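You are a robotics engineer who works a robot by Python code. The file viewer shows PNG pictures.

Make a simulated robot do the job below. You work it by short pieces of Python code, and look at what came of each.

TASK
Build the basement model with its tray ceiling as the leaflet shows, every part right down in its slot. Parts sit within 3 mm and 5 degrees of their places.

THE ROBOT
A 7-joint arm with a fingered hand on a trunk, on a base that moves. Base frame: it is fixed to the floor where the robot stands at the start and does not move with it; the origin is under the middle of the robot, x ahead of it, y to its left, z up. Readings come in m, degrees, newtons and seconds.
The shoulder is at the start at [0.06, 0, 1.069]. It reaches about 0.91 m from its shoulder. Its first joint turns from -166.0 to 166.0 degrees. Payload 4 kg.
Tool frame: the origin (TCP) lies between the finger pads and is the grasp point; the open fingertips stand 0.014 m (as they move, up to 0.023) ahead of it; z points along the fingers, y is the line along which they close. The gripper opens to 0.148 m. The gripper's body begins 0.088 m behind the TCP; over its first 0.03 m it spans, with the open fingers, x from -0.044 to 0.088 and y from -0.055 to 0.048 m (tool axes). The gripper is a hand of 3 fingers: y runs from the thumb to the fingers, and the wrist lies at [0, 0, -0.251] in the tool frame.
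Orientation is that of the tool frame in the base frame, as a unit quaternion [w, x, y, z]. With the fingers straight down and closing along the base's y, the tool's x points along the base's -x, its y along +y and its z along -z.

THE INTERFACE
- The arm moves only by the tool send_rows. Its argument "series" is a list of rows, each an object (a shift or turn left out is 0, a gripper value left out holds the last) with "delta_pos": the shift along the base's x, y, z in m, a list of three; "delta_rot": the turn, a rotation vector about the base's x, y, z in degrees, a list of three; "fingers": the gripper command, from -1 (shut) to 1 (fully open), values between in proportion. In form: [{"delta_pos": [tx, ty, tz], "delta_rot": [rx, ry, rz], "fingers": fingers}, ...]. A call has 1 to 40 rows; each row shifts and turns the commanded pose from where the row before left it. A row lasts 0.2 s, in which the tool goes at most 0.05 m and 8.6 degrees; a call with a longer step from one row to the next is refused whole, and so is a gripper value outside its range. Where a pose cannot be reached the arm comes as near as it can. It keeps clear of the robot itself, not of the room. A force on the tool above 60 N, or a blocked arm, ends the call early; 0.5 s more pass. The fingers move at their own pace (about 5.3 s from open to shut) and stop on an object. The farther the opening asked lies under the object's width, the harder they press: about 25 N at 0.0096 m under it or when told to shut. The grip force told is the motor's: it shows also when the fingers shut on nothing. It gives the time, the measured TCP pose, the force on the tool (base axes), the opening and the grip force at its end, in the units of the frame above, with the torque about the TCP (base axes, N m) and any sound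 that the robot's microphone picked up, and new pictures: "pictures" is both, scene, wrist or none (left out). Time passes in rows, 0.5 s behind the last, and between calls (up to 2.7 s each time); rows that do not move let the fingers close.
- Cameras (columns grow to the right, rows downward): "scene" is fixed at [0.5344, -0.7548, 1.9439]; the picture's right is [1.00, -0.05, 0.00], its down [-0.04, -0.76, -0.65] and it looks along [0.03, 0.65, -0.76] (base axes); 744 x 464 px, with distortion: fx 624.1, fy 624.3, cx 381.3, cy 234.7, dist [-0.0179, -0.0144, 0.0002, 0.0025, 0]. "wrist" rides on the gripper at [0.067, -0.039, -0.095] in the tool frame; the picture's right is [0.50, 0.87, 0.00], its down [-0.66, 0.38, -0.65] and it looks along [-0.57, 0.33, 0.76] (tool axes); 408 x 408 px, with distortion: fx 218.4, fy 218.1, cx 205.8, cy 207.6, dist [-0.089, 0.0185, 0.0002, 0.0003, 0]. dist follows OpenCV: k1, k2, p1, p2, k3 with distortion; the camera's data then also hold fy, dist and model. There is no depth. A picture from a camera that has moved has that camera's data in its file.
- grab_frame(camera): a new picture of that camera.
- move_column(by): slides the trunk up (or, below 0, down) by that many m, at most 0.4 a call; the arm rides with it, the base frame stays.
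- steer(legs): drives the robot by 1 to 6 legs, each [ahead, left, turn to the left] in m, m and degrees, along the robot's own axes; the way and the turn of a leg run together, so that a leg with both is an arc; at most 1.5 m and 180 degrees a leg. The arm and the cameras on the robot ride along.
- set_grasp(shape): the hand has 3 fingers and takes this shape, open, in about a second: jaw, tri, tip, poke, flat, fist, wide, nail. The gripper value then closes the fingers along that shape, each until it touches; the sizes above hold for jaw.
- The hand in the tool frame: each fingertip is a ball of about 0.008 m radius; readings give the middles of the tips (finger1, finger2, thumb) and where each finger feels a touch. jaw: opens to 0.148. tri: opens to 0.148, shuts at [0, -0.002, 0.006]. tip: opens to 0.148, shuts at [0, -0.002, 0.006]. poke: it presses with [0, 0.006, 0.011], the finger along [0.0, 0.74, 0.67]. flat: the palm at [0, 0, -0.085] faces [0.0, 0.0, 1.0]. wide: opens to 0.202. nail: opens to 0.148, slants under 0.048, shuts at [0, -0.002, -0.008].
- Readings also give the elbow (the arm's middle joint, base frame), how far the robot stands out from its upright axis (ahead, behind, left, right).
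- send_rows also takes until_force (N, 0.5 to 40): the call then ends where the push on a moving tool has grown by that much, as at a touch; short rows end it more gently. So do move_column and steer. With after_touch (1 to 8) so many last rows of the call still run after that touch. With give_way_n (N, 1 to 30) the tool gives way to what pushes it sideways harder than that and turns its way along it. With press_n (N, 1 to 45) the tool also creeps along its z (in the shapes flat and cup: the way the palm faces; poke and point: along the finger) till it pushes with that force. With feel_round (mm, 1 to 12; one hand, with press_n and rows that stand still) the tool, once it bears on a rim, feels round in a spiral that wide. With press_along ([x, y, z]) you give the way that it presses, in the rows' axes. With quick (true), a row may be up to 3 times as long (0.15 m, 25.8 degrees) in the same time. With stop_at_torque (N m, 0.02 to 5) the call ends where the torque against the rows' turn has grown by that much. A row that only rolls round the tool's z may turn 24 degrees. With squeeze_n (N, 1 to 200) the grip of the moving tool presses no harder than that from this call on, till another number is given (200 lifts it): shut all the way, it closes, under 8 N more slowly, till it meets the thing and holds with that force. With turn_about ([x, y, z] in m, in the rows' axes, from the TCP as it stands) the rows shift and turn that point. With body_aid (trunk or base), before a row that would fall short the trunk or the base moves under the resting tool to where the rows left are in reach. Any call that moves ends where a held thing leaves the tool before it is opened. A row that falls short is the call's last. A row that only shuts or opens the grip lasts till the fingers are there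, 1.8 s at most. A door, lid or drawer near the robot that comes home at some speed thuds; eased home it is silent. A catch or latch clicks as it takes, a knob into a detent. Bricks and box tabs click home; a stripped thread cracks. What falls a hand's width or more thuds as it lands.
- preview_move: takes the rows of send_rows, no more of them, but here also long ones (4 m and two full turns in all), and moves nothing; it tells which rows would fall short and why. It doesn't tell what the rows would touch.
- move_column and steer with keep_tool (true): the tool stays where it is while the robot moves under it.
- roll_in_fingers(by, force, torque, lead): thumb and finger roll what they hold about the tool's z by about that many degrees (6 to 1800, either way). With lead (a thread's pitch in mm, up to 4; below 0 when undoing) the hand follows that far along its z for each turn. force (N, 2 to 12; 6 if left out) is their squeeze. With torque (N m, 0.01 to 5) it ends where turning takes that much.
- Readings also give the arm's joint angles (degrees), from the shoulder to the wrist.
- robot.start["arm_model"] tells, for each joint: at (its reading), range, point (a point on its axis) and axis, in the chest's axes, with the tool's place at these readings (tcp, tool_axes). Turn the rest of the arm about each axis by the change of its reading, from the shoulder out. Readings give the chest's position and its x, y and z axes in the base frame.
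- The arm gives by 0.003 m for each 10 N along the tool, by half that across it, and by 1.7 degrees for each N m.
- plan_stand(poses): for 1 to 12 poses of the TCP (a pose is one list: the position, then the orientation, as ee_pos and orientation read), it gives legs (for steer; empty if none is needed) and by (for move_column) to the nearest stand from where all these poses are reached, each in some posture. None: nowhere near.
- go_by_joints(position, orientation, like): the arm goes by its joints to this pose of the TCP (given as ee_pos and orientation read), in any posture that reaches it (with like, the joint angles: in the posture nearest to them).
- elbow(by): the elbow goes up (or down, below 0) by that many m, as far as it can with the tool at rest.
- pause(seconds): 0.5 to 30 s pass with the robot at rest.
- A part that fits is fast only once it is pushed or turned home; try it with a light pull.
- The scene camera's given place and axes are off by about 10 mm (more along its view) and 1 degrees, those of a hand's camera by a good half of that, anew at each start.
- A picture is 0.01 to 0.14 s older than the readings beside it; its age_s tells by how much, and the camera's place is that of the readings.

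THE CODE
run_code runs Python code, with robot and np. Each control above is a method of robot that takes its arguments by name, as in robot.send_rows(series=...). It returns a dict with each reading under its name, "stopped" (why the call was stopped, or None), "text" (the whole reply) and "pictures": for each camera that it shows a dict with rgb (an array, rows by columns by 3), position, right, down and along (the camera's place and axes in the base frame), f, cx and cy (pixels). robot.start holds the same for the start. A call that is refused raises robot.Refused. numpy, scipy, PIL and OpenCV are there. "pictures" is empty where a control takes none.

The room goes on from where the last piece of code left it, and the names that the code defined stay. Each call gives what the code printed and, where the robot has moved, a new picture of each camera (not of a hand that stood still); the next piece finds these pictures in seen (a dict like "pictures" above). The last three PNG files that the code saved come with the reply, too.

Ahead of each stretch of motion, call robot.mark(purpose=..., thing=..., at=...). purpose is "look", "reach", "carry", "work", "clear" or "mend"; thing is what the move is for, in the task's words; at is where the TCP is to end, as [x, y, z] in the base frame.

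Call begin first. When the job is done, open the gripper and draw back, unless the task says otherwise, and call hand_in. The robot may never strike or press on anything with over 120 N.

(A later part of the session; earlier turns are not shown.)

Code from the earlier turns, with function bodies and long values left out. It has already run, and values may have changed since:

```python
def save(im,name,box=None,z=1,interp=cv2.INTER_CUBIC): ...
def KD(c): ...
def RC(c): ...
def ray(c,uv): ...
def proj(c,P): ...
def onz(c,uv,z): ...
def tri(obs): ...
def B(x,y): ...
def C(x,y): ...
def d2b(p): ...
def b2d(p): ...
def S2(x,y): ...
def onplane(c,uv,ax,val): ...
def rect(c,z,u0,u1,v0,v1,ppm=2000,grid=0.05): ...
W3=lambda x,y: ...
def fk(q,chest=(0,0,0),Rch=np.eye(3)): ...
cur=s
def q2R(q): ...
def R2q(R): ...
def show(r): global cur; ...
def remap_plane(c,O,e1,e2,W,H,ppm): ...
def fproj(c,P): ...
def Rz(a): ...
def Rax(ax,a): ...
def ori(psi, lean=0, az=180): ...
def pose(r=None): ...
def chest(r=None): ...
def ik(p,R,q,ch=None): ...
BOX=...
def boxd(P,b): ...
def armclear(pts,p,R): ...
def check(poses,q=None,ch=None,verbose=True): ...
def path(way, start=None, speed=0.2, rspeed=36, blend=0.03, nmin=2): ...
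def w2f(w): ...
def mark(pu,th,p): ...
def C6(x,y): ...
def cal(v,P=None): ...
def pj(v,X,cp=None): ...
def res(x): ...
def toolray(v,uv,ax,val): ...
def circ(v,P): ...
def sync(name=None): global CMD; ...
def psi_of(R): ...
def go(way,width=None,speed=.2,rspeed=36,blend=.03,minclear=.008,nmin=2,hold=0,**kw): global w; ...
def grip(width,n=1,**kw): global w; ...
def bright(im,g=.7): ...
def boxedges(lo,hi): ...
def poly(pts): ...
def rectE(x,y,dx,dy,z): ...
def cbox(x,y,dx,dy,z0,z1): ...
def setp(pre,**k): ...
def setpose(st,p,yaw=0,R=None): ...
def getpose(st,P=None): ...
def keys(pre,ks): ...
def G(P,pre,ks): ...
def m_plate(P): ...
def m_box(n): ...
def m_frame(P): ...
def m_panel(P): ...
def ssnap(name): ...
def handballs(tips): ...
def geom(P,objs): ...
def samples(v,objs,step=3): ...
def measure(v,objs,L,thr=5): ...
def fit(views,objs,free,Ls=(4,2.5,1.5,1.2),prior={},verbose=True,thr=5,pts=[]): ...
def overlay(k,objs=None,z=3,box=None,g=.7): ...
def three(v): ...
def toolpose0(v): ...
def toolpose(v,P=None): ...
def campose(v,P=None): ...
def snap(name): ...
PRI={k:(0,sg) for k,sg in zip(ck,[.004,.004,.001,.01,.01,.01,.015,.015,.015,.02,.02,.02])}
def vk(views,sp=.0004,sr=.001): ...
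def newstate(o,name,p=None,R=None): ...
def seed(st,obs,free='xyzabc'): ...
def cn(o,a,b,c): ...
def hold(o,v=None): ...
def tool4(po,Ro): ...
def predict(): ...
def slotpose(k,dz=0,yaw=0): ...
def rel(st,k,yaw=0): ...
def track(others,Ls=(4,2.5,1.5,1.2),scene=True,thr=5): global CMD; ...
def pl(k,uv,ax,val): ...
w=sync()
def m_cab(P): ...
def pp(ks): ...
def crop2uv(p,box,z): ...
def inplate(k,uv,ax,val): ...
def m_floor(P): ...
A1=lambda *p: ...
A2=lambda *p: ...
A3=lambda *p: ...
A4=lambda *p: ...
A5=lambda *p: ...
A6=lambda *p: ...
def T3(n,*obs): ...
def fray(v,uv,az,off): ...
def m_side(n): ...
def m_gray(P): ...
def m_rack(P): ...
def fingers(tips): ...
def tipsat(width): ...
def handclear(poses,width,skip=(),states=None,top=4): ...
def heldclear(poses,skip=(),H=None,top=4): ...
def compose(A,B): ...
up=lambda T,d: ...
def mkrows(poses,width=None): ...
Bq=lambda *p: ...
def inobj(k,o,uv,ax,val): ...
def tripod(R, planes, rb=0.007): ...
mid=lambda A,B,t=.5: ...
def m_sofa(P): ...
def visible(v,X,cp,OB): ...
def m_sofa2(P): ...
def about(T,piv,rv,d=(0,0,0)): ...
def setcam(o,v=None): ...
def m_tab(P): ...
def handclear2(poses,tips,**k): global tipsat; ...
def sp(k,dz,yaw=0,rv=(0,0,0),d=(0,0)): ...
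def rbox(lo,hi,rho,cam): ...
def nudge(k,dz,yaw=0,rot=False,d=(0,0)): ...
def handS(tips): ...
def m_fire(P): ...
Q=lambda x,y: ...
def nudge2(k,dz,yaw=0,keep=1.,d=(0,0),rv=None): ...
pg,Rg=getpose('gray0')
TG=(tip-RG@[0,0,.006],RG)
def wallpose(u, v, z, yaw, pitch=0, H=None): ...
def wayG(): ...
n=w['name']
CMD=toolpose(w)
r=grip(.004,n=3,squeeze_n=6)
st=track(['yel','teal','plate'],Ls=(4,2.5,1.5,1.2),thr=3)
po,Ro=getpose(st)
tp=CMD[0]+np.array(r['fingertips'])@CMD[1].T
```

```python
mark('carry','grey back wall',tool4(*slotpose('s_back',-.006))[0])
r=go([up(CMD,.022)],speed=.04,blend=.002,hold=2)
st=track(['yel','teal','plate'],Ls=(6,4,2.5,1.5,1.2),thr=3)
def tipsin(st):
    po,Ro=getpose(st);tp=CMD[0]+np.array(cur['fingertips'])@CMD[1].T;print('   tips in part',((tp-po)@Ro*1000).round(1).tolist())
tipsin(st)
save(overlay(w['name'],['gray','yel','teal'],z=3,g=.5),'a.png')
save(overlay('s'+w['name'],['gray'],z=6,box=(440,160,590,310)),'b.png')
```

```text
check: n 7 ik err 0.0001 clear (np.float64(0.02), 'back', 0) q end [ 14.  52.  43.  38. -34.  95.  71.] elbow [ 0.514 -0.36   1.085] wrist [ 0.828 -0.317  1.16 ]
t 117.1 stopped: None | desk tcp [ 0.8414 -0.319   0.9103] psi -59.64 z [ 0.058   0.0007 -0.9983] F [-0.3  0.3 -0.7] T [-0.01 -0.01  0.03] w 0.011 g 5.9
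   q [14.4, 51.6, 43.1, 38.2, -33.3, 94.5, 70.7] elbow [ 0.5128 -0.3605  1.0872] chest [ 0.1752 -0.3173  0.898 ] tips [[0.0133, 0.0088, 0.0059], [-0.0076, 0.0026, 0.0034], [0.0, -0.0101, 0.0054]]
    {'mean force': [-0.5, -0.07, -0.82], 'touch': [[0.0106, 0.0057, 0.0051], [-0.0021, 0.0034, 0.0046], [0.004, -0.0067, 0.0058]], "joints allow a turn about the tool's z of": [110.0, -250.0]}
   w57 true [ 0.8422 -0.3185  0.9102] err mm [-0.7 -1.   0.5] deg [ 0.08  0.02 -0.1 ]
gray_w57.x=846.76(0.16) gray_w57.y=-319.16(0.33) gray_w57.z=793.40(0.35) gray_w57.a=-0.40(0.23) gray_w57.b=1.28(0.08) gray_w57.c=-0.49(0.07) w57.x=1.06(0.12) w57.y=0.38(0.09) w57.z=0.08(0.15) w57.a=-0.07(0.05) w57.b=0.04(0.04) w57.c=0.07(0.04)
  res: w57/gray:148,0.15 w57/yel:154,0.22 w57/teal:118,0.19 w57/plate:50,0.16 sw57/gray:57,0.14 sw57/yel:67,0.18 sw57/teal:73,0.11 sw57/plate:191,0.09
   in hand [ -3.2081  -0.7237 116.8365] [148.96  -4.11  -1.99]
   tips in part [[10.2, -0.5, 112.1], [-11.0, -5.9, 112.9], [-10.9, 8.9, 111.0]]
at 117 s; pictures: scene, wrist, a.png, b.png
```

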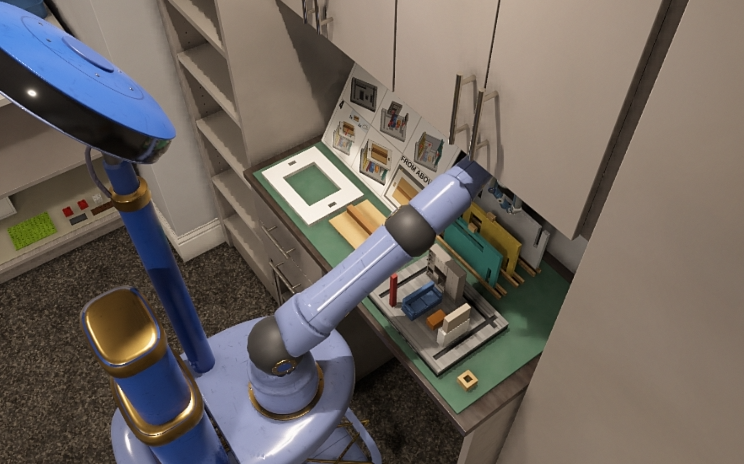

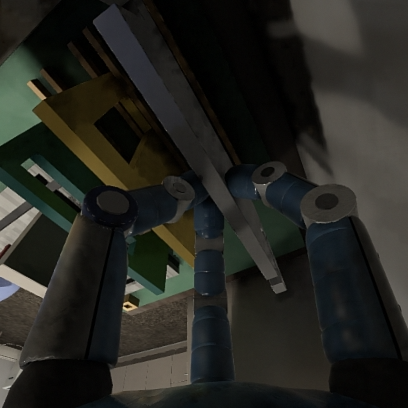

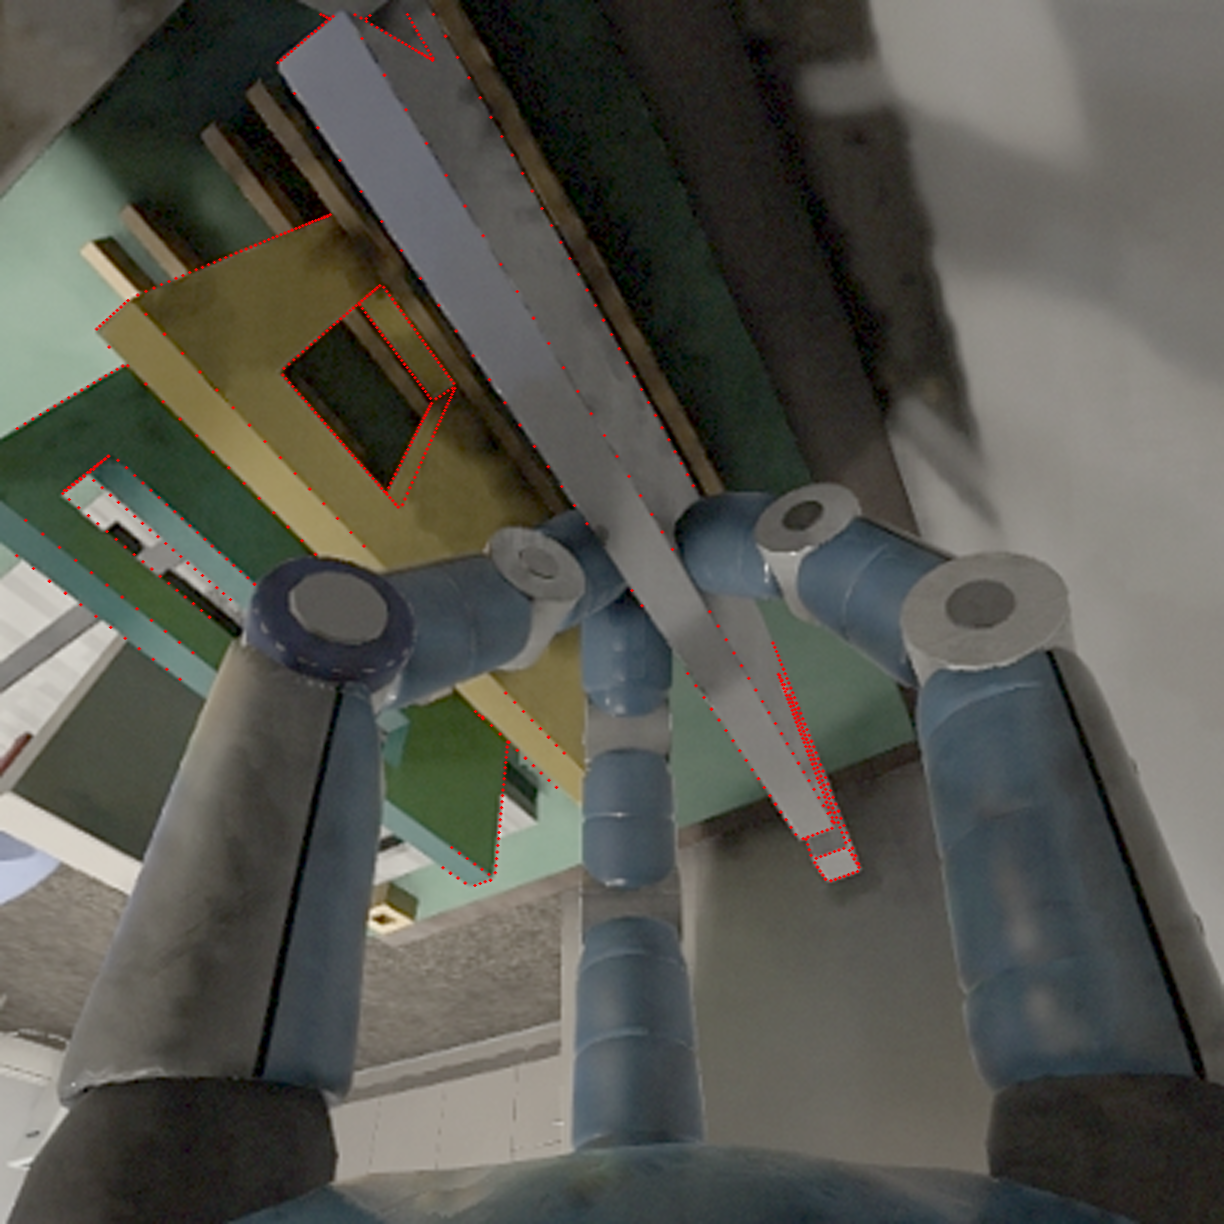

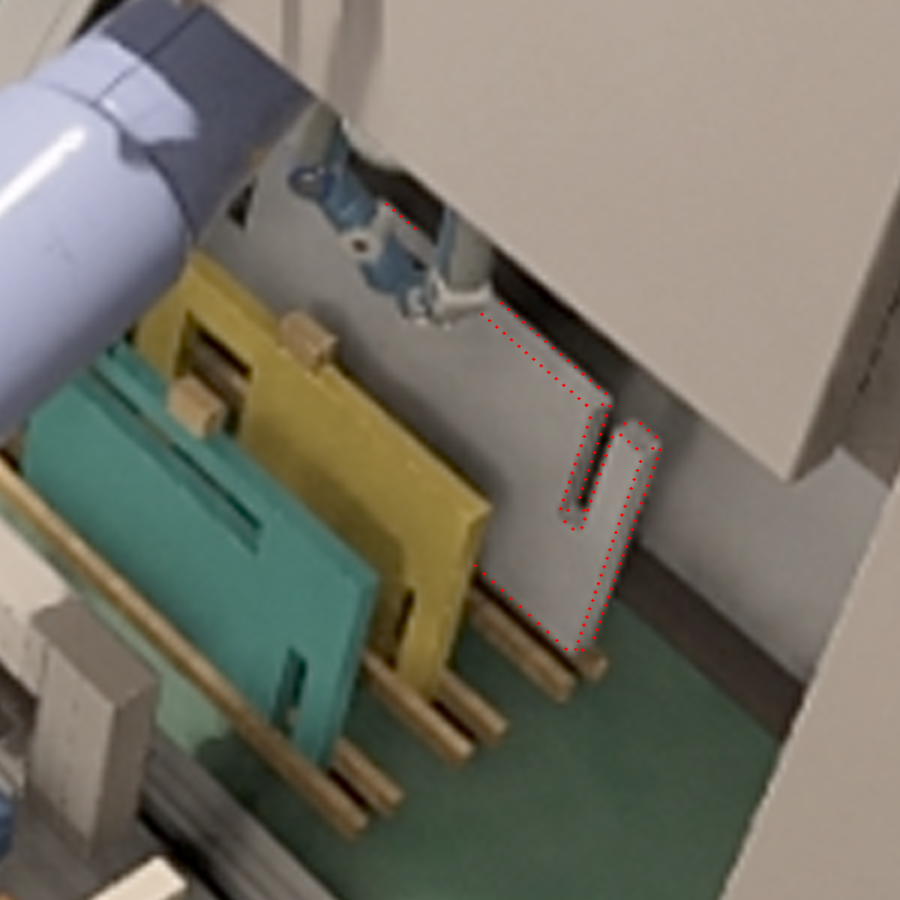

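```python
def wp(u,v,zb,yaw,pitch=0,roll=0):
    # bottom centre of the held wall; pitched about its own length
    return tool4([u,v,zb],Rz(yaw)@Rax([0,-1,0],pitch)@Rax([1,0,0],roll))
def qlist(ps,q=None):
    q=cur['joint angles'] if q is None else q
    for i,(p,R) in enumerate(ps):
        q,e,pts=ik(p,R,q);c=armclear(pts,p,R);print(i,p.round(3),q.round(0),'el',pts[3].round(2),'reach %.3f'%np.linalg.norm(pts[5]-pts[1]),'%.3f'%c[0],c[1],'e%.4f'%e)
wy=[wp(.852,-.385,.796,-4,6),wp(.848,-.465,.799,-26,10),wp(.80,-.512,.804,-52,10),wp(.625,-.535,.804,-50,9),wp(.655,-.475,.804,-23,8),wp(.678,-.41,.803,-7,6),tool4(*sp('s_back',.006,d=(.002,0)))]
ps=path(wy,speed=.12,blend=.015);c,e,q=check(ps);handclear2(ps,cur['fingertips'],skip=('gray',),top=5);heldclear(ps,top=9);qlist(ps)
```

```text
check: n 27 ik err 0.0000 clear (np.float64(0.004), 'cupboard', 11) q end [50. 11. 46. 99. -8. 69. 57.] elbow [ 0.314 -0.369  1.223] wrist [ 0.635 -0.382  1.167]
   hand clear mm [('cab', (12.9, 26, 71)), ('back', (20.5, 0)), ('yel', (24.1, 1, 63)), ('fire', (29.6, 20, 47)), ('teal', (54.1, 25, 19))]
   held clear mm [('plate', (6.0, 26)), ('cab', (7.0, 26)), ('wallR', (10.2, 14)), ('rack', (10.8, 0)), ('back', (15.9, 7)), ('teal', (21.6, 19)), ('yel', (26.3, 13)), ('holder', (29.0, 18)), ('fire', (45.0, 21))]
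0 [ 0.842 -0.325  0.91 ] [ 16.  51.  43.  40. -33.  93.  71.] el [ 0.51 -0.37  1.09] reach 0.645 0.022 cupboard e0.0000
1 [ 0.839 -0.346  0.911] [ 21.  47.  44.  48. -32.  88.  72.] el [ 0.49 -0.39  1.11] reach 0.633 0.022 cupboard e0.0000
2 [ 0.836 -0.369  0.911] [ 26.  44.  45.  54. -31.  82.  72.] el [ 0.48 -0.4   1.12] reach 0.621 0.023 cupboard e0.0000
3 [ 0.833 -0.391  0.912] [ 29.  42.  45.  58. -31.  78.  74.] el [ 0.46 -0.41  1.13] reach 0.612 0.023 cupboard e0.0000
4 [ 0.83  -0.413  0.912] [ 31.  41.  43.  60. -30.  76.  79.] el [ 0.45 -0.42  1.14] reach 0.607 0.020 cupboard e0.0000
5 [ 0.827 -0.435  0.912] [ 33.  39.  42.  62. -30.  74.  84.] el [ 0.45 -0.42  1.14] reach 0.603 0.018 cupboard e0.0000
6 [ 0.822 -0.454  0.913] [ 34.  38.  40.  63. -30.  73.  89.] el [ 0.44 -0.42  1.15] reach 0.600 0.016 cupboard e0.0000
7 [ 0.812 -0.465  0.914] [ 34.  36.  38.  65. -30.  73.  95.] el [ 0.43 -0.42  1.15] reach 0.595 0.013 cupboard e0.0000
8 [ 0.801 -0.475  0.916] [ 34.  35.  37.  67. -29.  73. 101.] el [ 0.43 -0.42  1.16] reach 0.591 0.010 cupboard e0.0000
9 [ 0.79  -0.485  0.917] [ 34.  34.  35.  68. -29.  73. 107.] el [ 0.42 -0.42  1.16] reach 0.587 0.009 cupboard e0.0000
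10 [ 0.774 -0.492  0.918] [ 36.  31.  34.  72. -28.  72. 110.] el [ 0.41 -0.42  1.17] reach 0.578 0.005 cupboard e0.0000
11 [ 0.752 -0.496  0.918] [ 39.  27.  35.  78. -26.  70. 109.] el [ 0.39 -0.41  1.18] reach 0.560 0.004 cupboard e0.0000
12 [ 0.729 -0.499  0.918] [ 43.  23.  36.  83. -24.  68. 108.] el [ 0.37 -0.41  1.2 ] reach 0.541 0.005 cupboard e0.0000
13 [ 0.706 -0.502  0.918] [ 46.  19.  36.  89. -22.  65. 105.] el [ 0.35 -0.4   1.21] reach 0.524 0.008 cupboard e0.0000
14 [ 0.683 -0.506  0.918] [ 50.  16.  37.  93. -19.  64. 102.] el [ 0.33 -0.39  1.21] reach 0.506 0.012 cupboard e0.0000
15 [ 0.66  -0.509  0.918] [ 53.  12.  37.  98. -16.  62.  99.] el [ 0.31 -0.38  1.22] reach 0.489 0.018 cupboard e0.0000
16 [ 0.637 -0.512  0.918] [ 56.   8.  37. 102. -13.  60.  95.] el [ 0.3  -0.37  1.23] reach 0.473 0.021 cupboard e0.0000
17 [ 0.617 -0.514  0.918] [ 59.   4.  36. 105. -10.  59.  90.] el [ 0.28 -0.35  1.23] reach 0.458 0.026 cupboard e0.0000
18 [ 0.615 -0.506  0.918] [ 60.   3.  37. 107.  -7.  59.  84.] el [ 0.28 -0.35  1.23] reach 0.453 0.028 cupboard e0.0000
19 [ 0.621 -0.493  0.919] [ 59.   3.  38. 106.  -6.  59.  77.] el [ 0.28 -0.35  1.23] reach 0.454 0.026 cupboard e0.0000
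20 [ 0.627 -0.48   0.919] [ 59.   3.  39. 106.  -5.  59.  71.] el [ 0.28 -0.35  1.23] reach 0.455 0.025 cupboard e0.0000
21 [ 0.634 -0.466  0.919] [ 58.   4.  40. 106.  -4.  59.  65.] el [ 0.28 -0.35  1.23] reach 0.457 0.022 cupboard e0.0000
22 [ 0.643 -0.447  0.919] [ 57.   5.  41. 105.  -4.  60.  62.] el [ 0.29 -0.35  1.23] reach 0.461 0.019 cupboard e0.0000
23 [ 0.652 -0.426  0.919] [ 55.   6.  43. 104.  -4.  61.  60.] el [ 0.29 -0.35  1.23] reach 0.466 0.018 cupboard e0.0000
24 [ 0.658 -0.405  0.918] [ 53.   8.  45. 102.  -5.  63.  58.] el [ 0.3  -0.36  1.23] reach 0.473 0.016 cupboard e0.0000
25 [ 0.656 -0.387  0.918] [51. 10. 46. 99. -7. 67. 57.] el [ 0.31 -0.37  1.22] reach 0.483 0.011 cupboard e0.0000
26 [ 0.655 -0.38   0.917] [50. 11. 46. 99. -8. 69. 57.] el [ 0.31 -0.37  1.22] reach 0.486 0.009 cupboard e0.0000
at 117 s; pictures: none, as the robot has not moved
```

```python
wy=[wp(.852,-.385,.794,-4,7),wp(.846,-.465,.794,-26,13),wp(.80,-.510,.795,-54,15),wp(.75,-.514,.797,-54,15),wp(.70,-.518,.805,-54,15),wp(.62,-.525,.805,-52,12),wp(.655,-.472,.804,-23,9),wp(.678,-.41,.803,-7,6),tool4(*sp('s_back',.005,d=(.002,0)))]
ps=path(wy,speed=.12,blend=.015);c,e,q=check(ps);handclear2(ps,cur['fingertips'],skip=('gray',),top=5);heldclear(ps,top=9);qlist(ps)
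```

```text
check: n 27 ik err 0.0001 clear (np.float64(0.01), 'cupboard', 26) q end [45. 10. 40. 99. -6. 69. 56.] elbow [ 0.315 -0.362  1.224] wrist [ 0.635 -0.382  1.166]
   hand clear mm [('cab', (11.9, 26, 71)), ('yel', (19.0, 5, 67)), ('back', (20.9, 0)), ('fire', (23.0, 19, 71)), ('teal', (43.3, 11, 60))]
   held clear mm [('plate', (5.0, 26)), ('cab', (7.0, 26)), ('rack', (10.5, 0)), ('back', (16.0, 7)), ('yel', (16.4, 13)), ('holder', (19.5, 17)), ('teal', (20.9, 19)), ('wallR', (22.2, 14)), ('fire', (40.5, 19))]
0 [ 0.842 -0.326  0.91 ] [ 16.  50.  43.  41. -33.  92.  71.] el [ 0.51 -0.37  1.09] reach 0.644 0.022 cupboard e0.0000
1 [ 0.838 -0.347  0.91 ] [ 22.  46.  44.  50. -32.  86.  72.] el [ 0.49 -0.39  1.11] reach 0.630 0.023 cupboard e0.0001
2 [ 0.834 -0.371  0.909] [ 27.  43.  45.  57. -31.  80.  72.] el [ 0.47 -0.41  1.13] reach 0.615 0.026 cupboard e0.0000
3 [ 0.83  -0.393  0.909] [ 31.  40.  45.  62. -30.  75.  75.] el [ 0.45 -0.42  1.14] reach 0.602 0.020 cupboard e0.0000
4 [ 0.825 -0.414  0.908] [ 33.  38.  44.  66. -30.  71.  80.] el [ 0.44 -0.42  1.15] reach 0.593 0.018 cupboard e0.0000
5 [ 0.821 -0.435  0.907] [ 35.  36.  42.  69. -30.  68.  86.] el [ 0.43 -0.42  1.15] reach 0.584 0.016 cupboard e0.0000
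6 [ 0.814 -0.452  0.906] [ 36.  34.  40.  72. -31.  66.  92.] el [ 0.42 -0.42  1.16] reach 0.577 0.016 cupboard e0.0000
7 [ 0.805 -0.46   0.906] [ 35.  32.  38.  74. -31.  65.  99.] el [ 0.42 -0.42  1.17] reach 0.570 0.015 cupboard e0.0000
8 [ 0.795 -0.468  0.906] [ 34.  31.  36.  76. -31.  65. 106.] el [ 0.41 -0.41  1.17] reach 0.565 0.014 cupboard e0.0000
9 [ 0.786 -0.475  0.906] [ 34.  29.  34.  77. -32.  66. 113.] el [ 0.41 -0.41  1.18] reach 0.561 0.013 cupboard e0.0000
10 [ 0.771 -0.481  0.907] [ 34.  27.  32.  80. -31.  65. 117.] el [ 0.4  -0.4   1.18] reach 0.551 0.014 cupboard e0.0000
11 [ 0.748 -0.483  0.907] [ 37.  23.  33.  86. -30.  63. 117.] el [ 0.38 -0.4   1.2 ] reach 0.532 0.015 cupboard e0.0000
12 [ 0.724 -0.485  0.909] [ 40.  19.  34.  91. -28.  61. 116.] el [ 0.36 -0.39  1.21] reach 0.513 0.017 cupboard e0.0000
13 [ 0.701 -0.487  0.913] [ 43.  15.  34.  96. -25.  59. 113.] el [ 0.33 -0.38  1.22] reach 0.496 0.020 cupboard e0.0000
14 [ 0.677 -0.489  0.916] [ 46.  11.  34. 100. -22.  58. 110.] el [ 0.31 -0.37  1.22] reach 0.479 0.024 cupboard e0.0000
15 [ 0.654 -0.493  0.917] [ 49.   7.  34. 104. -18.  56. 106.] el [ 0.3  -0.36  1.23] reach 0.464 0.028 cupboard e0.0000
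16 [ 0.631 -0.496  0.917] [ 52.   3.  34. 107. -14.  56. 100.] el [ 0.28 -0.34  1.23] reach 0.449 0.029 cupboard e0.0000
17 [ 0.609 -0.499  0.918] [ 54.  -0.  32. 110. -10.  55.  94.] el [ 0.27 -0.33  1.23] reach 0.437 0.037 cupboard e0.0000
18 [ 0.607 -0.494  0.918] [ 54.  -1.  32. 111.  -7.  55.  87.] el [ 0.27 -0.33  1.24] reach 0.435 0.038 cupboard e0.0000
19 [ 0.615 -0.484  0.918] [ 54.  -0.  32. 110.  -5.  56.  80.] el [ 0.27 -0.33  1.24] reach 0.438 0.035 cupboard e0.0000
20 [ 0.623 -0.475  0.918] [ 53.   1.  33. 109.  -4.  56.  73.] el [ 0.27 -0.33  1.23] reach 0.443 0.031 cupboard e0.0000
21 [ 0.63  -0.465  0.918] [ 53.   2.  33. 108.  -2.  57.  66.] el [ 0.28 -0.34  1.23] reach 0.448 0.027 cupboard e0.0000
22 [ 0.64  -0.448  0.918] [ 52.   3.  34. 106.  -2.  58.  62.] el [ 0.28 -0.34  1.23] reach 0.455 0.022 cupboard e0.0000
23 [ 0.65  -0.427  0.918] [ 50.   5.  36. 104.  -3.  60.  59.] el [ 0.29 -0.35  1.23] reach 0.463 0.018 cupboard e0.0000
24 [ 0.658 -0.406  0.918] [ 48.   7.  38. 102.  -4.  63.  57.] el [ 0.3  -0.35  1.23] reach 0.472 0.017 cupboard e0.0000
25 [ 0.656 -0.387  0.917] [ 46.  10.  40. 100.  -6.  67.  56.] el [ 0.31 -0.36  1.23] reach 0.482 0.011 cupboard e0.0000
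26 [ 0.655 -0.38   0.916] [45. 10. 40. 99. -6. 69. 56.] el [ 0.32 -0.36  1.22] reach 0.486 0.010 cupboard e0.0000
at 117 s; pictures: none, as the robot has not moved
```

```python
r=go(wy,speed=.12,blend=.015)
st=track(['plate','teal','cab'],Ls=(6,4,2.5,1.5,1.2),thr=3);rel(st,'s_back');tipsin(st)
save(overlay(w['name'],['gray','plate','teal','cab'],z=3,g=.6),'a.png')
save(overlay('s'+w['name'],['gray','plate'],z=5,box=(360,200,560,390)),'b.png')
```

```text
check: n 27 ik err 0.0001 clear (np.float64(0.01), 'cupboard', 26) q end [45. 10. 40. 99. -6. 69. 56.] elbow [ 0.315 -0.362  1.224] wrist [ 0.635 -0.382  1.166]
t 122.9 stopped: None | desk tcp [ 0.6519 -0.3811  0.9179] psi -58.84 z [ 0.0781  0.0088 -0.9969] F [-0.2  0.5 -1. ] T [ 0.    0.   -0.01] w 0.011 g 6.2
   q [46.7, 10.2, 42.0, 99.1, -6.3, 69.0, 55.7] elbow [ 0.3124 -0.365   1.2282] chest [ 0.1751 -0.3174  0.8983] tips [[0.0155, 0.0087, 0.0066], [-0.0067, 0.0021, 0.0038], [0.0, -0.0101, 0.0054]]
    {'touch': [[0.0101, 0.0053, 0.0048], [-0.0011, 0.0032, 0.0033], [0.0026, -0.0066, 0.0057]], "joints allow a turn about the tool's z of": [120.0, -280.0]}
   w58 true [ 0.6521 -0.3805  0.9177] err mm [-2.5 -0.1  1.3] deg [ 0.08  0.07 -0.15]
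gray_w58.x=656.64(0.11) gray_w58.y=-380.77(0.27) gray_w58.z=801.14(0.32) gray_w58.a=-0.27(0.19) gray_w58.b=1.00(0.07) gray_w58.c=-0.55(0.05) w58.x=0.35(0.11) w58.y=-0.00(0.13) w58.z=0.38(0.15) w58.a=-0.11(0.06) w58.b=-0.06(0.05) w58.c=0.03(0.03)
  res: w58/gray:137,0.11 w58/plate:204,0.09 w58/teal:120,0.20 w58/cab:21,0.54 sw58/gray:88,0.10 sw58/plate:192,0.10 sw58/teal:31,0.13 sw58/cab:25,0.31
   in hand [ -4.9103  -1.6943 116.9525] [148.07  -5.09  -2.3 ]
   gray_w58 vs slot: mm [-2.08 -0.24  6.39] deg [-0.28  1.   -0.98]
   tips in part [[12.1, 0.5, 112.1], [-10.4, -5.6, 112.6], [-11.0, 8.3, 111.1]]
at 123 s; pictures: scene, wrist, a.png, b.png
```

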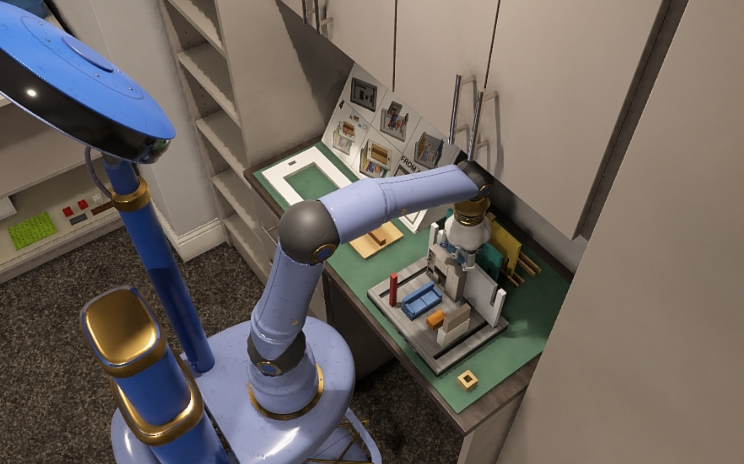

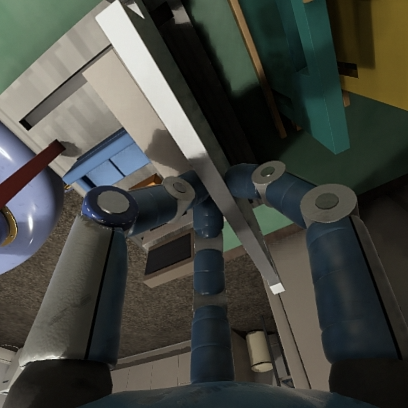

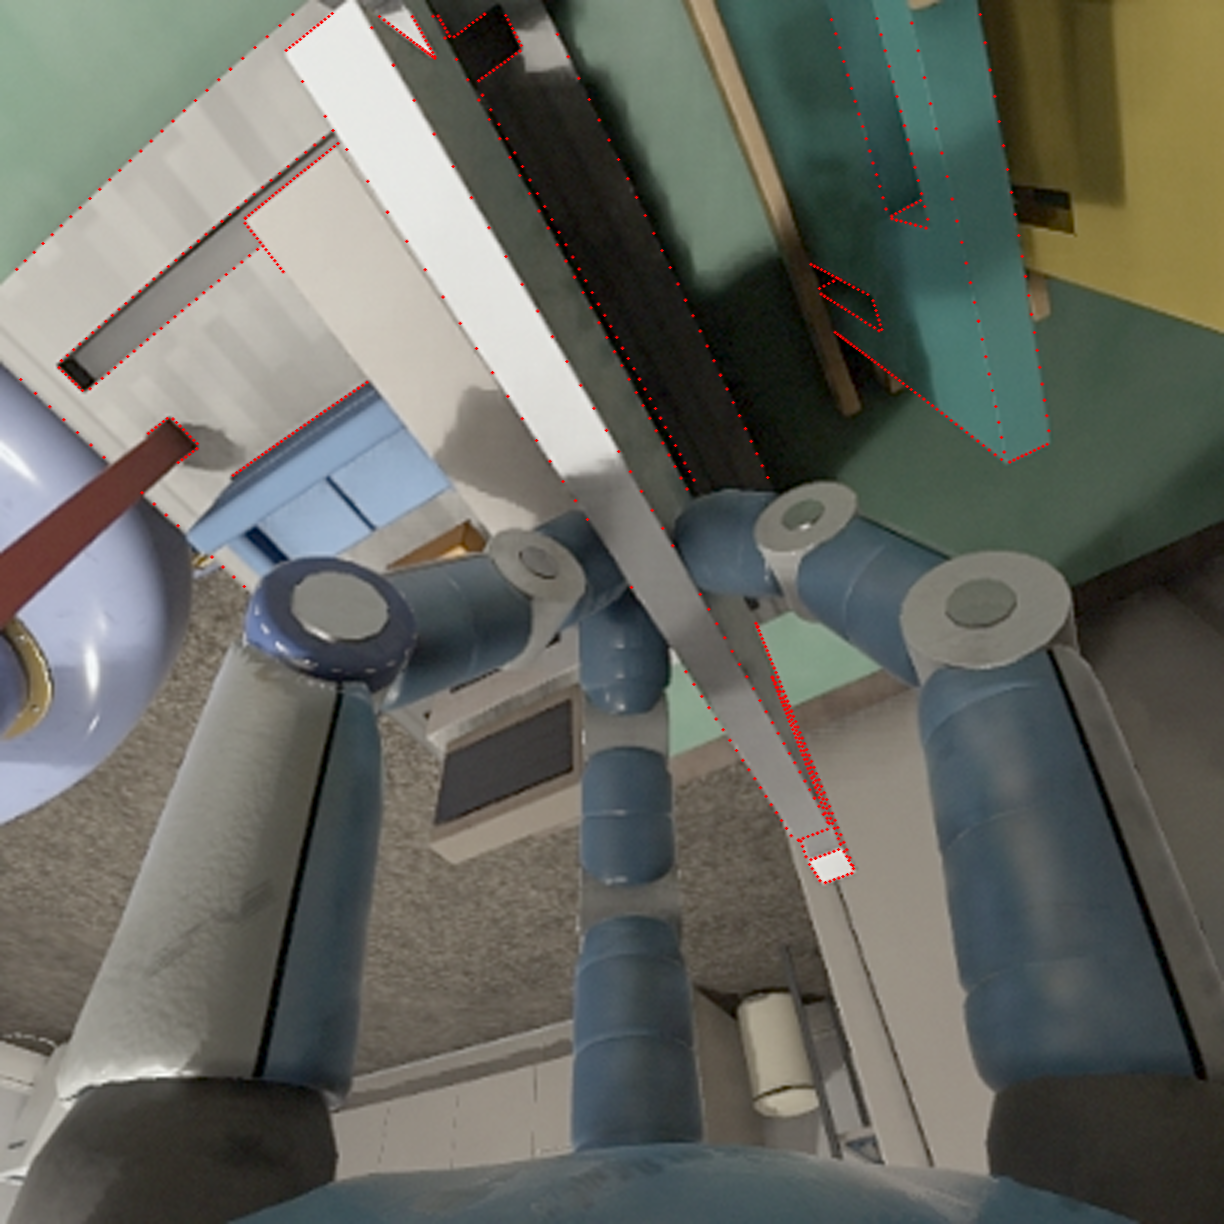

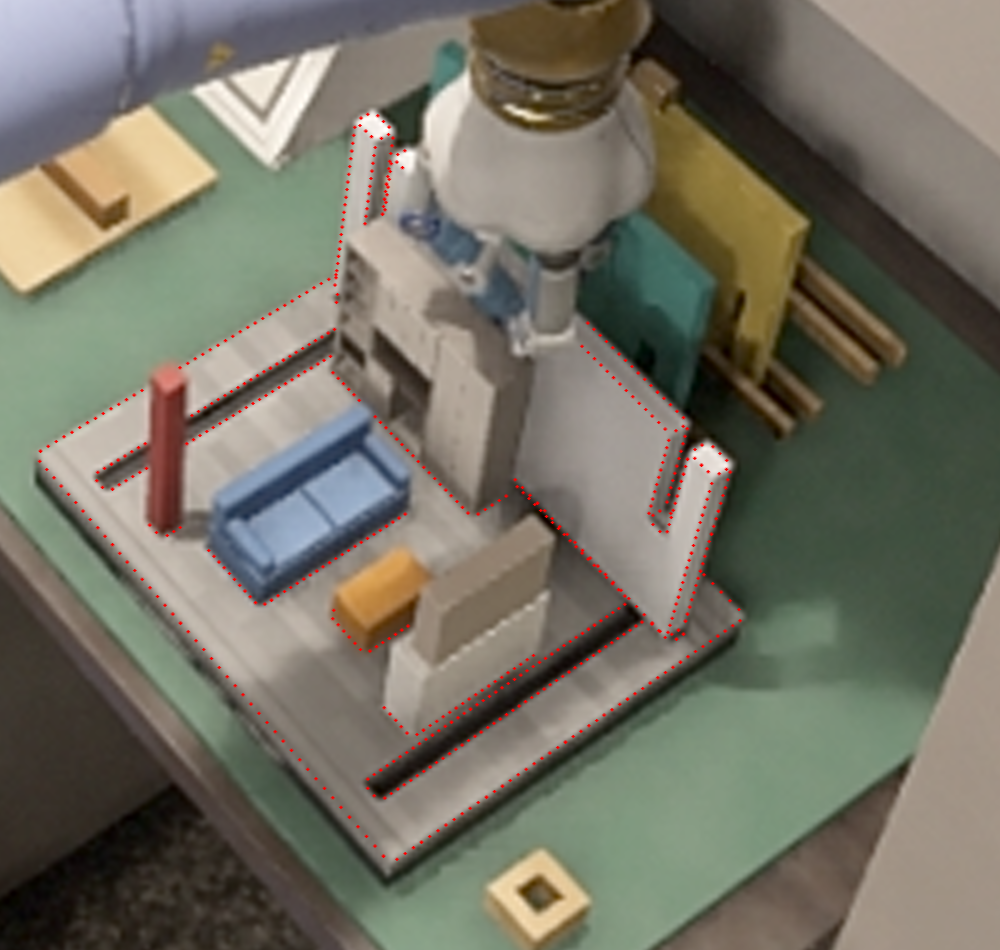

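```python
r=go([nudge('s_back',.0015,rot=True)],speed=.015,rspeed=5,blend=.0003)
st=track(['plate','teal'],Ls=(2.5,1.5,1.2),thr=3);rel(st,'s_back');tipsin(st)
```

```text
check: n 4 ik err 0.0000 clear (np.float64(0.01), 'cupboard', 0) q end [ 47.  10.  42. 100.  -6.  67.  54.] elbow [ 0.31  -0.361  1.226] wrist [ 0.628 -0.384  1.163]
t 124.0 stopped: None | desk tcp [ 0.6533 -0.3822  0.9115] psi -57.52 z [ 0.0939  0.0216 -0.9953] F [-0.2  0.  -2.3] T [ 0.02 -0.01 -0.01] w 0.0118 g 5.9
   q [47.4, 10.0, 42.0, 100.4, -5.4, 66.9, 53.5] elbow [ 0.314  -0.3624  1.2236] chest [ 0.175  -0.3174  0.8983] tips [[0.0135, 0.009, 0.0053], [-0.0064, 0.0013, 0.0034], [0.0, -0.0101, 0.0054]]
    {'touch': [[0.0092, 0.0056, 0.0052], [-0.0026, 0.0025, 0.0036], [0.0034, -0.0055, 0.0044]], "joints allow a turn about the tool's z of": [120.0, -280.0]}
   w59 true [ 0.6535 -0.3816  0.9121] err mm [ 1.  -0.7 -1.1] deg [0.39 0.13 0.29]
gray_w59.x=660.10(0.12) gray_w59.y=-382.25(0.29) gray_w59.z=795.34(0.33) gray_w59.a=-0.53(0.21) gray_w59.b=-0.26(0.07) gray_w59.c=-0.15(0.05) w59.x=0.08(0.10) w59.y=0.12(0.11) w59.z=-0.03(0.14) w59.a=-0.03(0.05) w59.b=-0.02(0.05) w59.c=-0.01(0.03)
  res: w59/gray:129,0.10 w59/plate:173,0.07 w59/teal:122,0.22 sw59/gray:89,0.11 sw59/plate:195,0.09 sw59/teal:30,0.10
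   in hand [ -5.4572   0.2248 116.7864] [147.3   -5.26  -1.34]
   gray_w59 vs slot: mm [ 1.38 -1.72  0.6 ] deg [-0.53 -0.26 -0.58]
   tips in part [[10.6, -0.5, 112.9], [-10.4, -4.8, 112.8], [-11.0, 8.3, 111.1]]
at 124 s; pictures: scene, wrist
```

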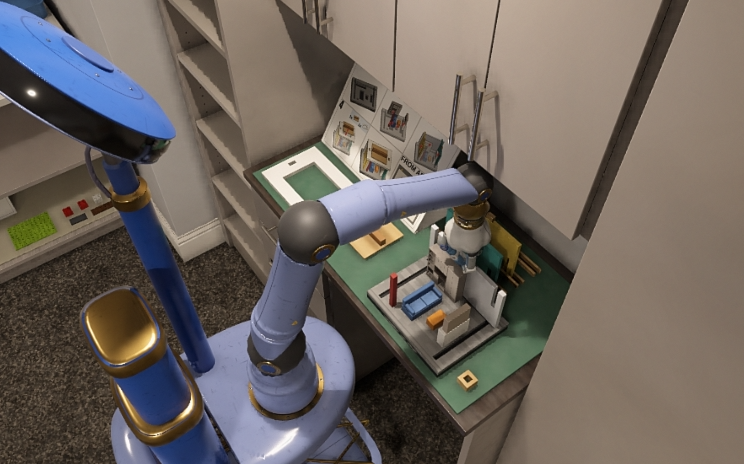

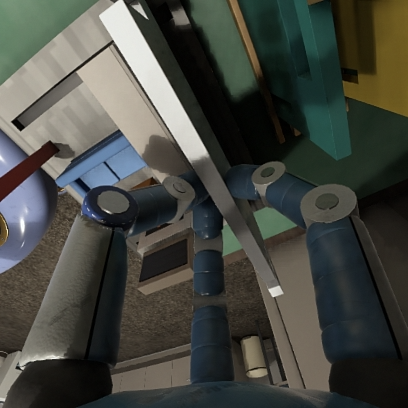

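```python
r=go([nudge2('s_back',.0018)],speed=.01,rspeed=3,blend=.0003)
st=track(['plate','teal'],Ls=(2.5,1.5,1.2),thr=3);rel(st,'s_back');tipsin(st)
```

```text
check: n 3 ik err 0.0000 clear (np.float64(0.014), 'cupboard', 1) q end [ 47.  10.  42. 100.  -5.  67.  53.] elbow [ 0.31  -0.362  1.226] wrist [ 0.629 -0.385  1.163]
t 124.9 stopped: None | desk tcp [ 0.6533 -0.3788  0.9128] psi -57.20 z [ 0.0939  0.0219 -0.9953] F [-0.2  0.5 -2.5] T [0.02 0.02 0.03] w 0.0112 g 6.0
   q [47.4, 9.7, 42.1, 100.5, -5.2, 67.0, 53.2] elbow [ 0.31   -0.3625  1.2264] chest [ 0.1751 -0.3174  0.8983] tips [[0.0135, 0.009, 0.0053], [-0.0064, 0.0013, 0.0034], [0.0, -0.0101, 0.0054]]
    {'touch': [[0.0098, 0.0061, 0.0049], [-0.0035, 0.0027, 0.004], [0.003, -0.0057, 0.0053]], "joints allow a turn about the tool's z of": [120.0, -270.0]}
   w60 true [ 0.6528 -0.3785  0.9127] err mm [ 0.6  1.4 -0.6] deg [-0.01 -0.   -0.18]
gray_w60.x=658.17(0.11) gray_w60.y=-379.57(0.27) gray_w60.z=796.28(0.31) gray_w60.a=-0.49(0.19) gray_w60.b=0.36(0.07) gray_w60.c=0.76(0.05) w60.x=-0.06(0.10) w60.y=-0.52(0.11) w60.z=0.38(0.13) w60.a=-0.07(0.05) w60.b=-0.01(0.04) w60.c=0.05(0.03)
  res: w60/gray:138,0.10 w60/plate:205,0.10 w60/teal:133,0.22 sw60/gray:88,0.09 sw60/plate:194,0.09 sw60/teal:32,0.13
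   in hand [ -6.2581  -0.6453 116.778 ] [147.72  -5.73  -1.79]
   gray_w60 vs slot: mm [-0.55  0.96  1.53] deg [-0.49  0.37  0.33]
   tips in part [[10.5, -0.7, 113.1], [-10.5, -4.8, 112.8], [-11.0, 8.3, 111.1]]
at 125 s; pictures: scene, wrist
```

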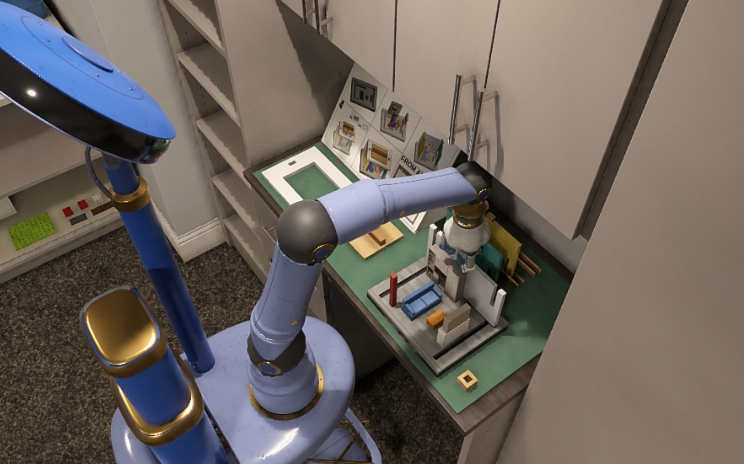

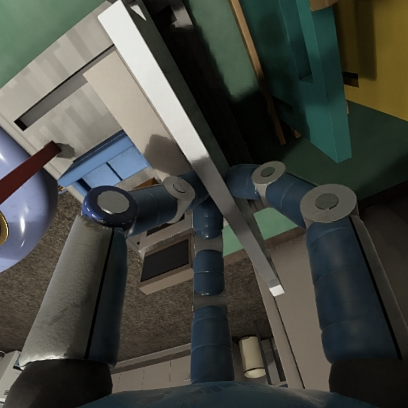

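```python
p,R=CMD
r=go([(p+[.0008,-.0011,-.0004],R),(p+[.0007,-.0010,-.0055],R)],speed=.008,blend=.0003,until_force=2.5)
st=track(['plate','teal'],Ls=(2.5,1.5,1.2),thr=3);rel(st,'s_back');tipsin(st)
```

```text
check: n 6 ik err 0.0000 clear (np.float64(0.014), 'cupboard', 0) q end [ 47.  10.  42. 101.  -6.  66.  53.] elbow [ 0.312 -0.364  1.225] wrist [ 0.63  -0.385  1.157]
t 126.5 stopped: None | desk tcp [ 0.6524 -0.3811  0.9088] psi -57.20 z [ 0.0939  0.0219 -0.9953] F [ 0.3 -0.3 -1.5] T [-0.    0.01 -0.01] w 0.0107 g 6.0
   q [47.4, 10.0, 41.9, 101.1, -5.3, 66.3, 53.1] elbow [ 0.31   -0.3618  1.2246] chest [ 0.175  -0.3173  0.8983] tips [[0.0155, 0.0084, 0.006], [-0.0076, 0.0023, 0.0037], [0.0004, -0.0085, 0.0047]]
    {'touch': [[0.0102, 0.006, 0.0054], [-0.0025, 0.0026, 0.0038], [0.0025, -0.005, 0.0051]], "joints allow a turn about the tool's z of": [120.0, -270.0]}
   w61 true [ 0.6526 -0.3808  0.9085] err mm [-0.8 -0.8  0.9] deg [ 0.12  0.03 -0.06]
gray_w61.x=658.51(0.27) gray_w61.y=-380.79(0.31) gray_w61.z=791.10(0.34) gray_w61.a=-0.18(0.22) gray_w61.b=0.33(0.14) gray_w61.c=0.64(0.06) w61.x=0.16(0.10) w61.y=-0.09(0.10) w61.z=-0.23(0.13) w61.a=-0.03(0.05) w61.b=-0.03(0.04) w61.c=0.01(0.03)
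  res: w61/gray:104,0.11 w61/plate:209,0.10 w61/teal:127,0.22 sw61/gray:71,0.15 sw61/plate:196,0.09 sw61/teal:30,0.09
   in hand [ -5.7649  -0.8692 117.179 ] [147.62  -5.58  -1.95]
   gray_w61 vs slot: mm [-0.22 -0.25 -3.64] deg [-0.18  0.33  0.21]
   tips in part [[11.7, 0.9, 113.0], [-11.2, -6.3, 112.8], [-10.2, 7.1, 112.2]]
at 127 s; pictures: scene, wrist
```

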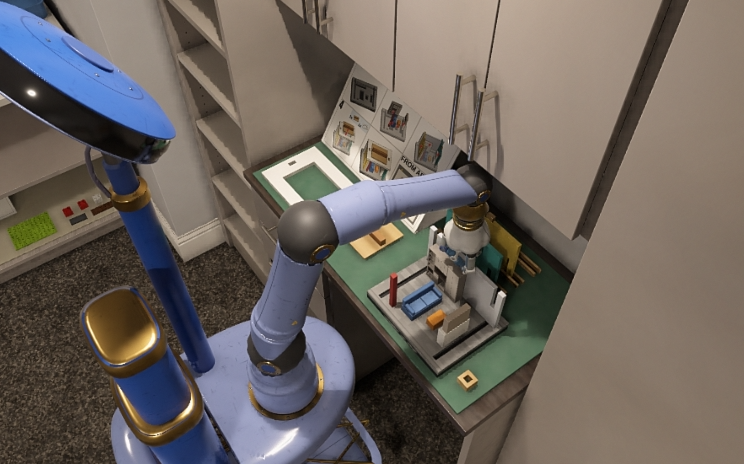

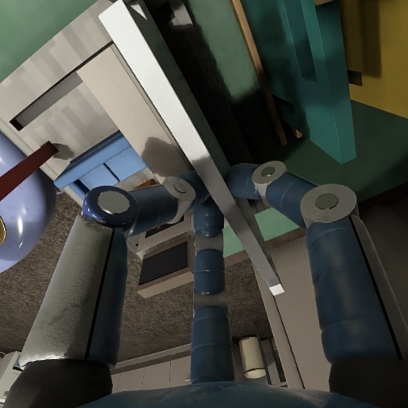

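```python
handclear2([CMD],cur['fingertips'],skip=('gray',));handclear([CMD],.022,skip=('gray',))
p,R=CMD
r=go([(p+[-.0002,0,-.004],R)],speed=.01,blend=.0003,until_force=2.5)
st=track(['plate','teal'],Ls=(2.5,1.5,1.2),thr=3);rel(st,'s_back');tipsin(st)
handclear2([CMD],cur['fingertips'],skip=('gray',));handclear([CMD],.022,skip=('gray',))
```

```text
hand clear mm [('cab', (4.5, 0, 71)), ('teal', (49.9, 0, 15)), ('fire', (61.0, 0, 37)), ('sofa', (76.0, 0, 71))]
   hand clear mm [('cab', (2.3, 0, 47)), ('teal', (49.1, 0, 17)), ('fire', (53.9, 0, 38)), ('sofa', (69.6, 0, 71))]
check: n 4 ik err 0.0000 clear (np.float64(0.019), 'cupboard', 0) q end [ 47.  10.  42. 101.  -6.  66.  53.] elbow [ 0.312 -0.364  1.225] wrist [ 0.629 -0.386  1.154]
t 128.0 stopped: stopped in row 4: the force on the tool changed by as much as was asked; the commanded pose now lies on the row's line, as far along as the tool got | desk tcp [ 0.6513 -0.3812  0.9056] psi -57.20 z [ 0.0939  0.0219 -0.9953] F [-0.2  0.5 -0.4] T [-0.02  0.   -0.02] w 0.0114 g 6.1
   q [47.2, 10.1, 41.7, 101.4, -5.4, 65.9, 53.2] elbow [ 0.3081 -0.3644  1.2246] chest [ 0.1751 -0.3174  0.8983] tips [[0.0149, 0.0083, 0.0059], [-0.0069, 0.0017, 0.0029], [0.0004, -0.0085, 0.0047]]
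    {'touch': [[0.0108, 0.005, 0.0047], [-0.0021, 0.003, 0.0043], [0.0022, -0.0047, 0.0038]], "joints allow a turn about the tool's z of": [120.0, -270.0], 'stopped in row 4': "the force on the tool changed by as much as was asked; the commanded pose now lies on the row's line, as far along as the tool got"}
   w62 true [ 0.6525 -0.381   0.9056] err mm [-0.  -0.1  1.3] deg [ 0.03  0.04 -0.05]
gray_w62.x=658.48(0.27) gray_w62.y=-380.82(0.29) gray_w62.z=788.86(0.33) gray_w62.a=-0.32(0.21) gray_w62.b=0.42(0.14) gray_w62.c=0.63(0.06) w62.x=0.22(0.09) w62.y=0.23(0.10) w62.z=-0.01(0.13) w62.a=-0.02(0.05) w62.b=-0.01(0.04) w62.c=0.04(0.03)
  res: w62/gray:103,0.11 w62/plate:209,0.11 w62/teal:131,0.22 sw62/gray:71,0.13 sw62/plate:195,0.09 sw62/teal:29,0.10
   in hand [ -5.8128  -0.6839 116.6914] [147.64  -5.71  -1.86]
   gray_w62 vs slot: mm [-0.25 -0.29 -5.88] deg [-0.32  0.42  0.2 ]
   tips in part [[11.0, 0.6, 112.5], [-11.2, -5.5, 113.1], [-10.3, 7.0, 111.7]]
   hand clear mm [('cab', (1.7, 0, 71)), ('teal', (48.7, 0, 15)), ('fire', (60.2, 0, 37)), ('sofa', (73.8, 0, 71))]
   hand clear mm [('cab', (-0.4, 0, 47)), ('teal', (47.5, 0, 15)), ('fire', (52.5, 0, 38)), ('sofa', (67.2, 0, 71))]
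at 128 s; pictures: scene, wrist
```

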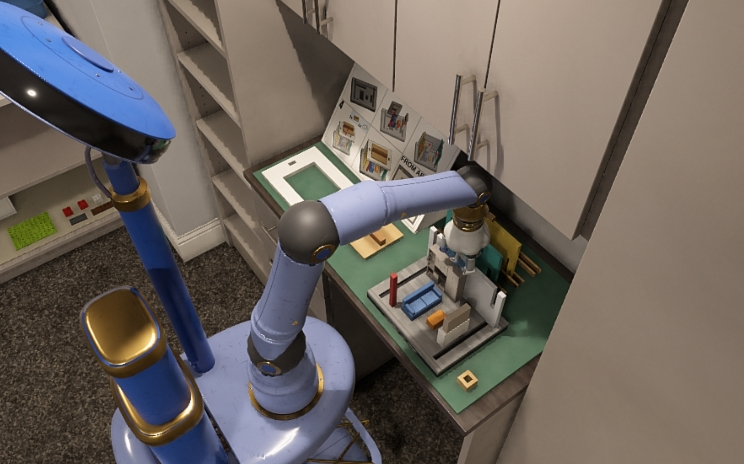

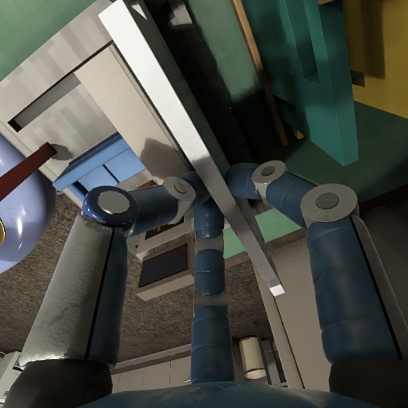

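```python
mark('clear','grey back wall',CMD[0]+[0,0,.02])
r=show(robot.send_rows(series=[{'fingers':w2f(.024),'delta_pos':[0,0,.0005]},{'delta_pos':[0,0,.0005]},{},{}]));w=sync()
st=predict();po,Ro=slotpose('s_back',-.009);setpose(st,po,R=Ro);n=w['name'];ssnap('s'+n)
fit([n,'s'+n],['gray','plate','teal'],keys(st,'xyzabc')+vk([n]),Ls=(6,4,2.5,1.5,1.2),prior=PRI,thr=3);CMD=toolpose(w);rel(st,'s_back')
save(overlay(n,['gray','plate','teal','cab'],z=3,g=.6),'a.png')
```

```text
t 130.1 stopped: None | desk tcp [ 0.6516 -0.3813  0.9071] psi -57.20 z [ 0.0939  0.0219 -0.9953] F [0.2 1.  3.7] T [0.   0.06 0.  ] w 0.0235 g 0.1
   q [47.2, 10.1, 41.7, 101.2, -5.4, 66.1, 53.1] elbow [ 0.3081 -0.3644  1.2246] chest [ 0.1749 -0.3173  0.8984] tips [[0.018, 0.01, 0.0061], [-0.0164, 0.0104, 0.006], [-0.0001, -0.0192, 0.0057]]
    {'mean force': [0.04, -0.19, 1.6], 'touch': [None, [-0.0177, 0.0054, 0.0142], [-0.0048, -0.0215, 0.015]], "joints allow a turn about the tool's z of": [120.0, -270.0]}
gray_w63.x=658.53(0.29) gray_w63.y=-380.67(0.33) gray_w63.z=785.02(0.37) gray_w63.a=-0.28(0.23) gray_w63.b=0.45(0.15) gray_w63.c=0.53(0.06) w63.x=0.11(0.09) w63.y=0.06(0.10) w63.z=0.31(0.13) w63.a=-0.04(0.05) w63.b=-0.00(0.05) w63.c=0.04(0.03)
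  res: w63/gray:113,0.14 w63/plate:220,0.08 w63/teal:131,0.19 sw63/gray:66,0.10 sw63/plate:195,0.08 sw63/teal:32,0.08
   gray_w63 vs slot: mm [-0.19 -0.14 -9.73] deg [-0.28  0.45  0.11]
at 130 s; pictures: scene, wrist, a.png
```

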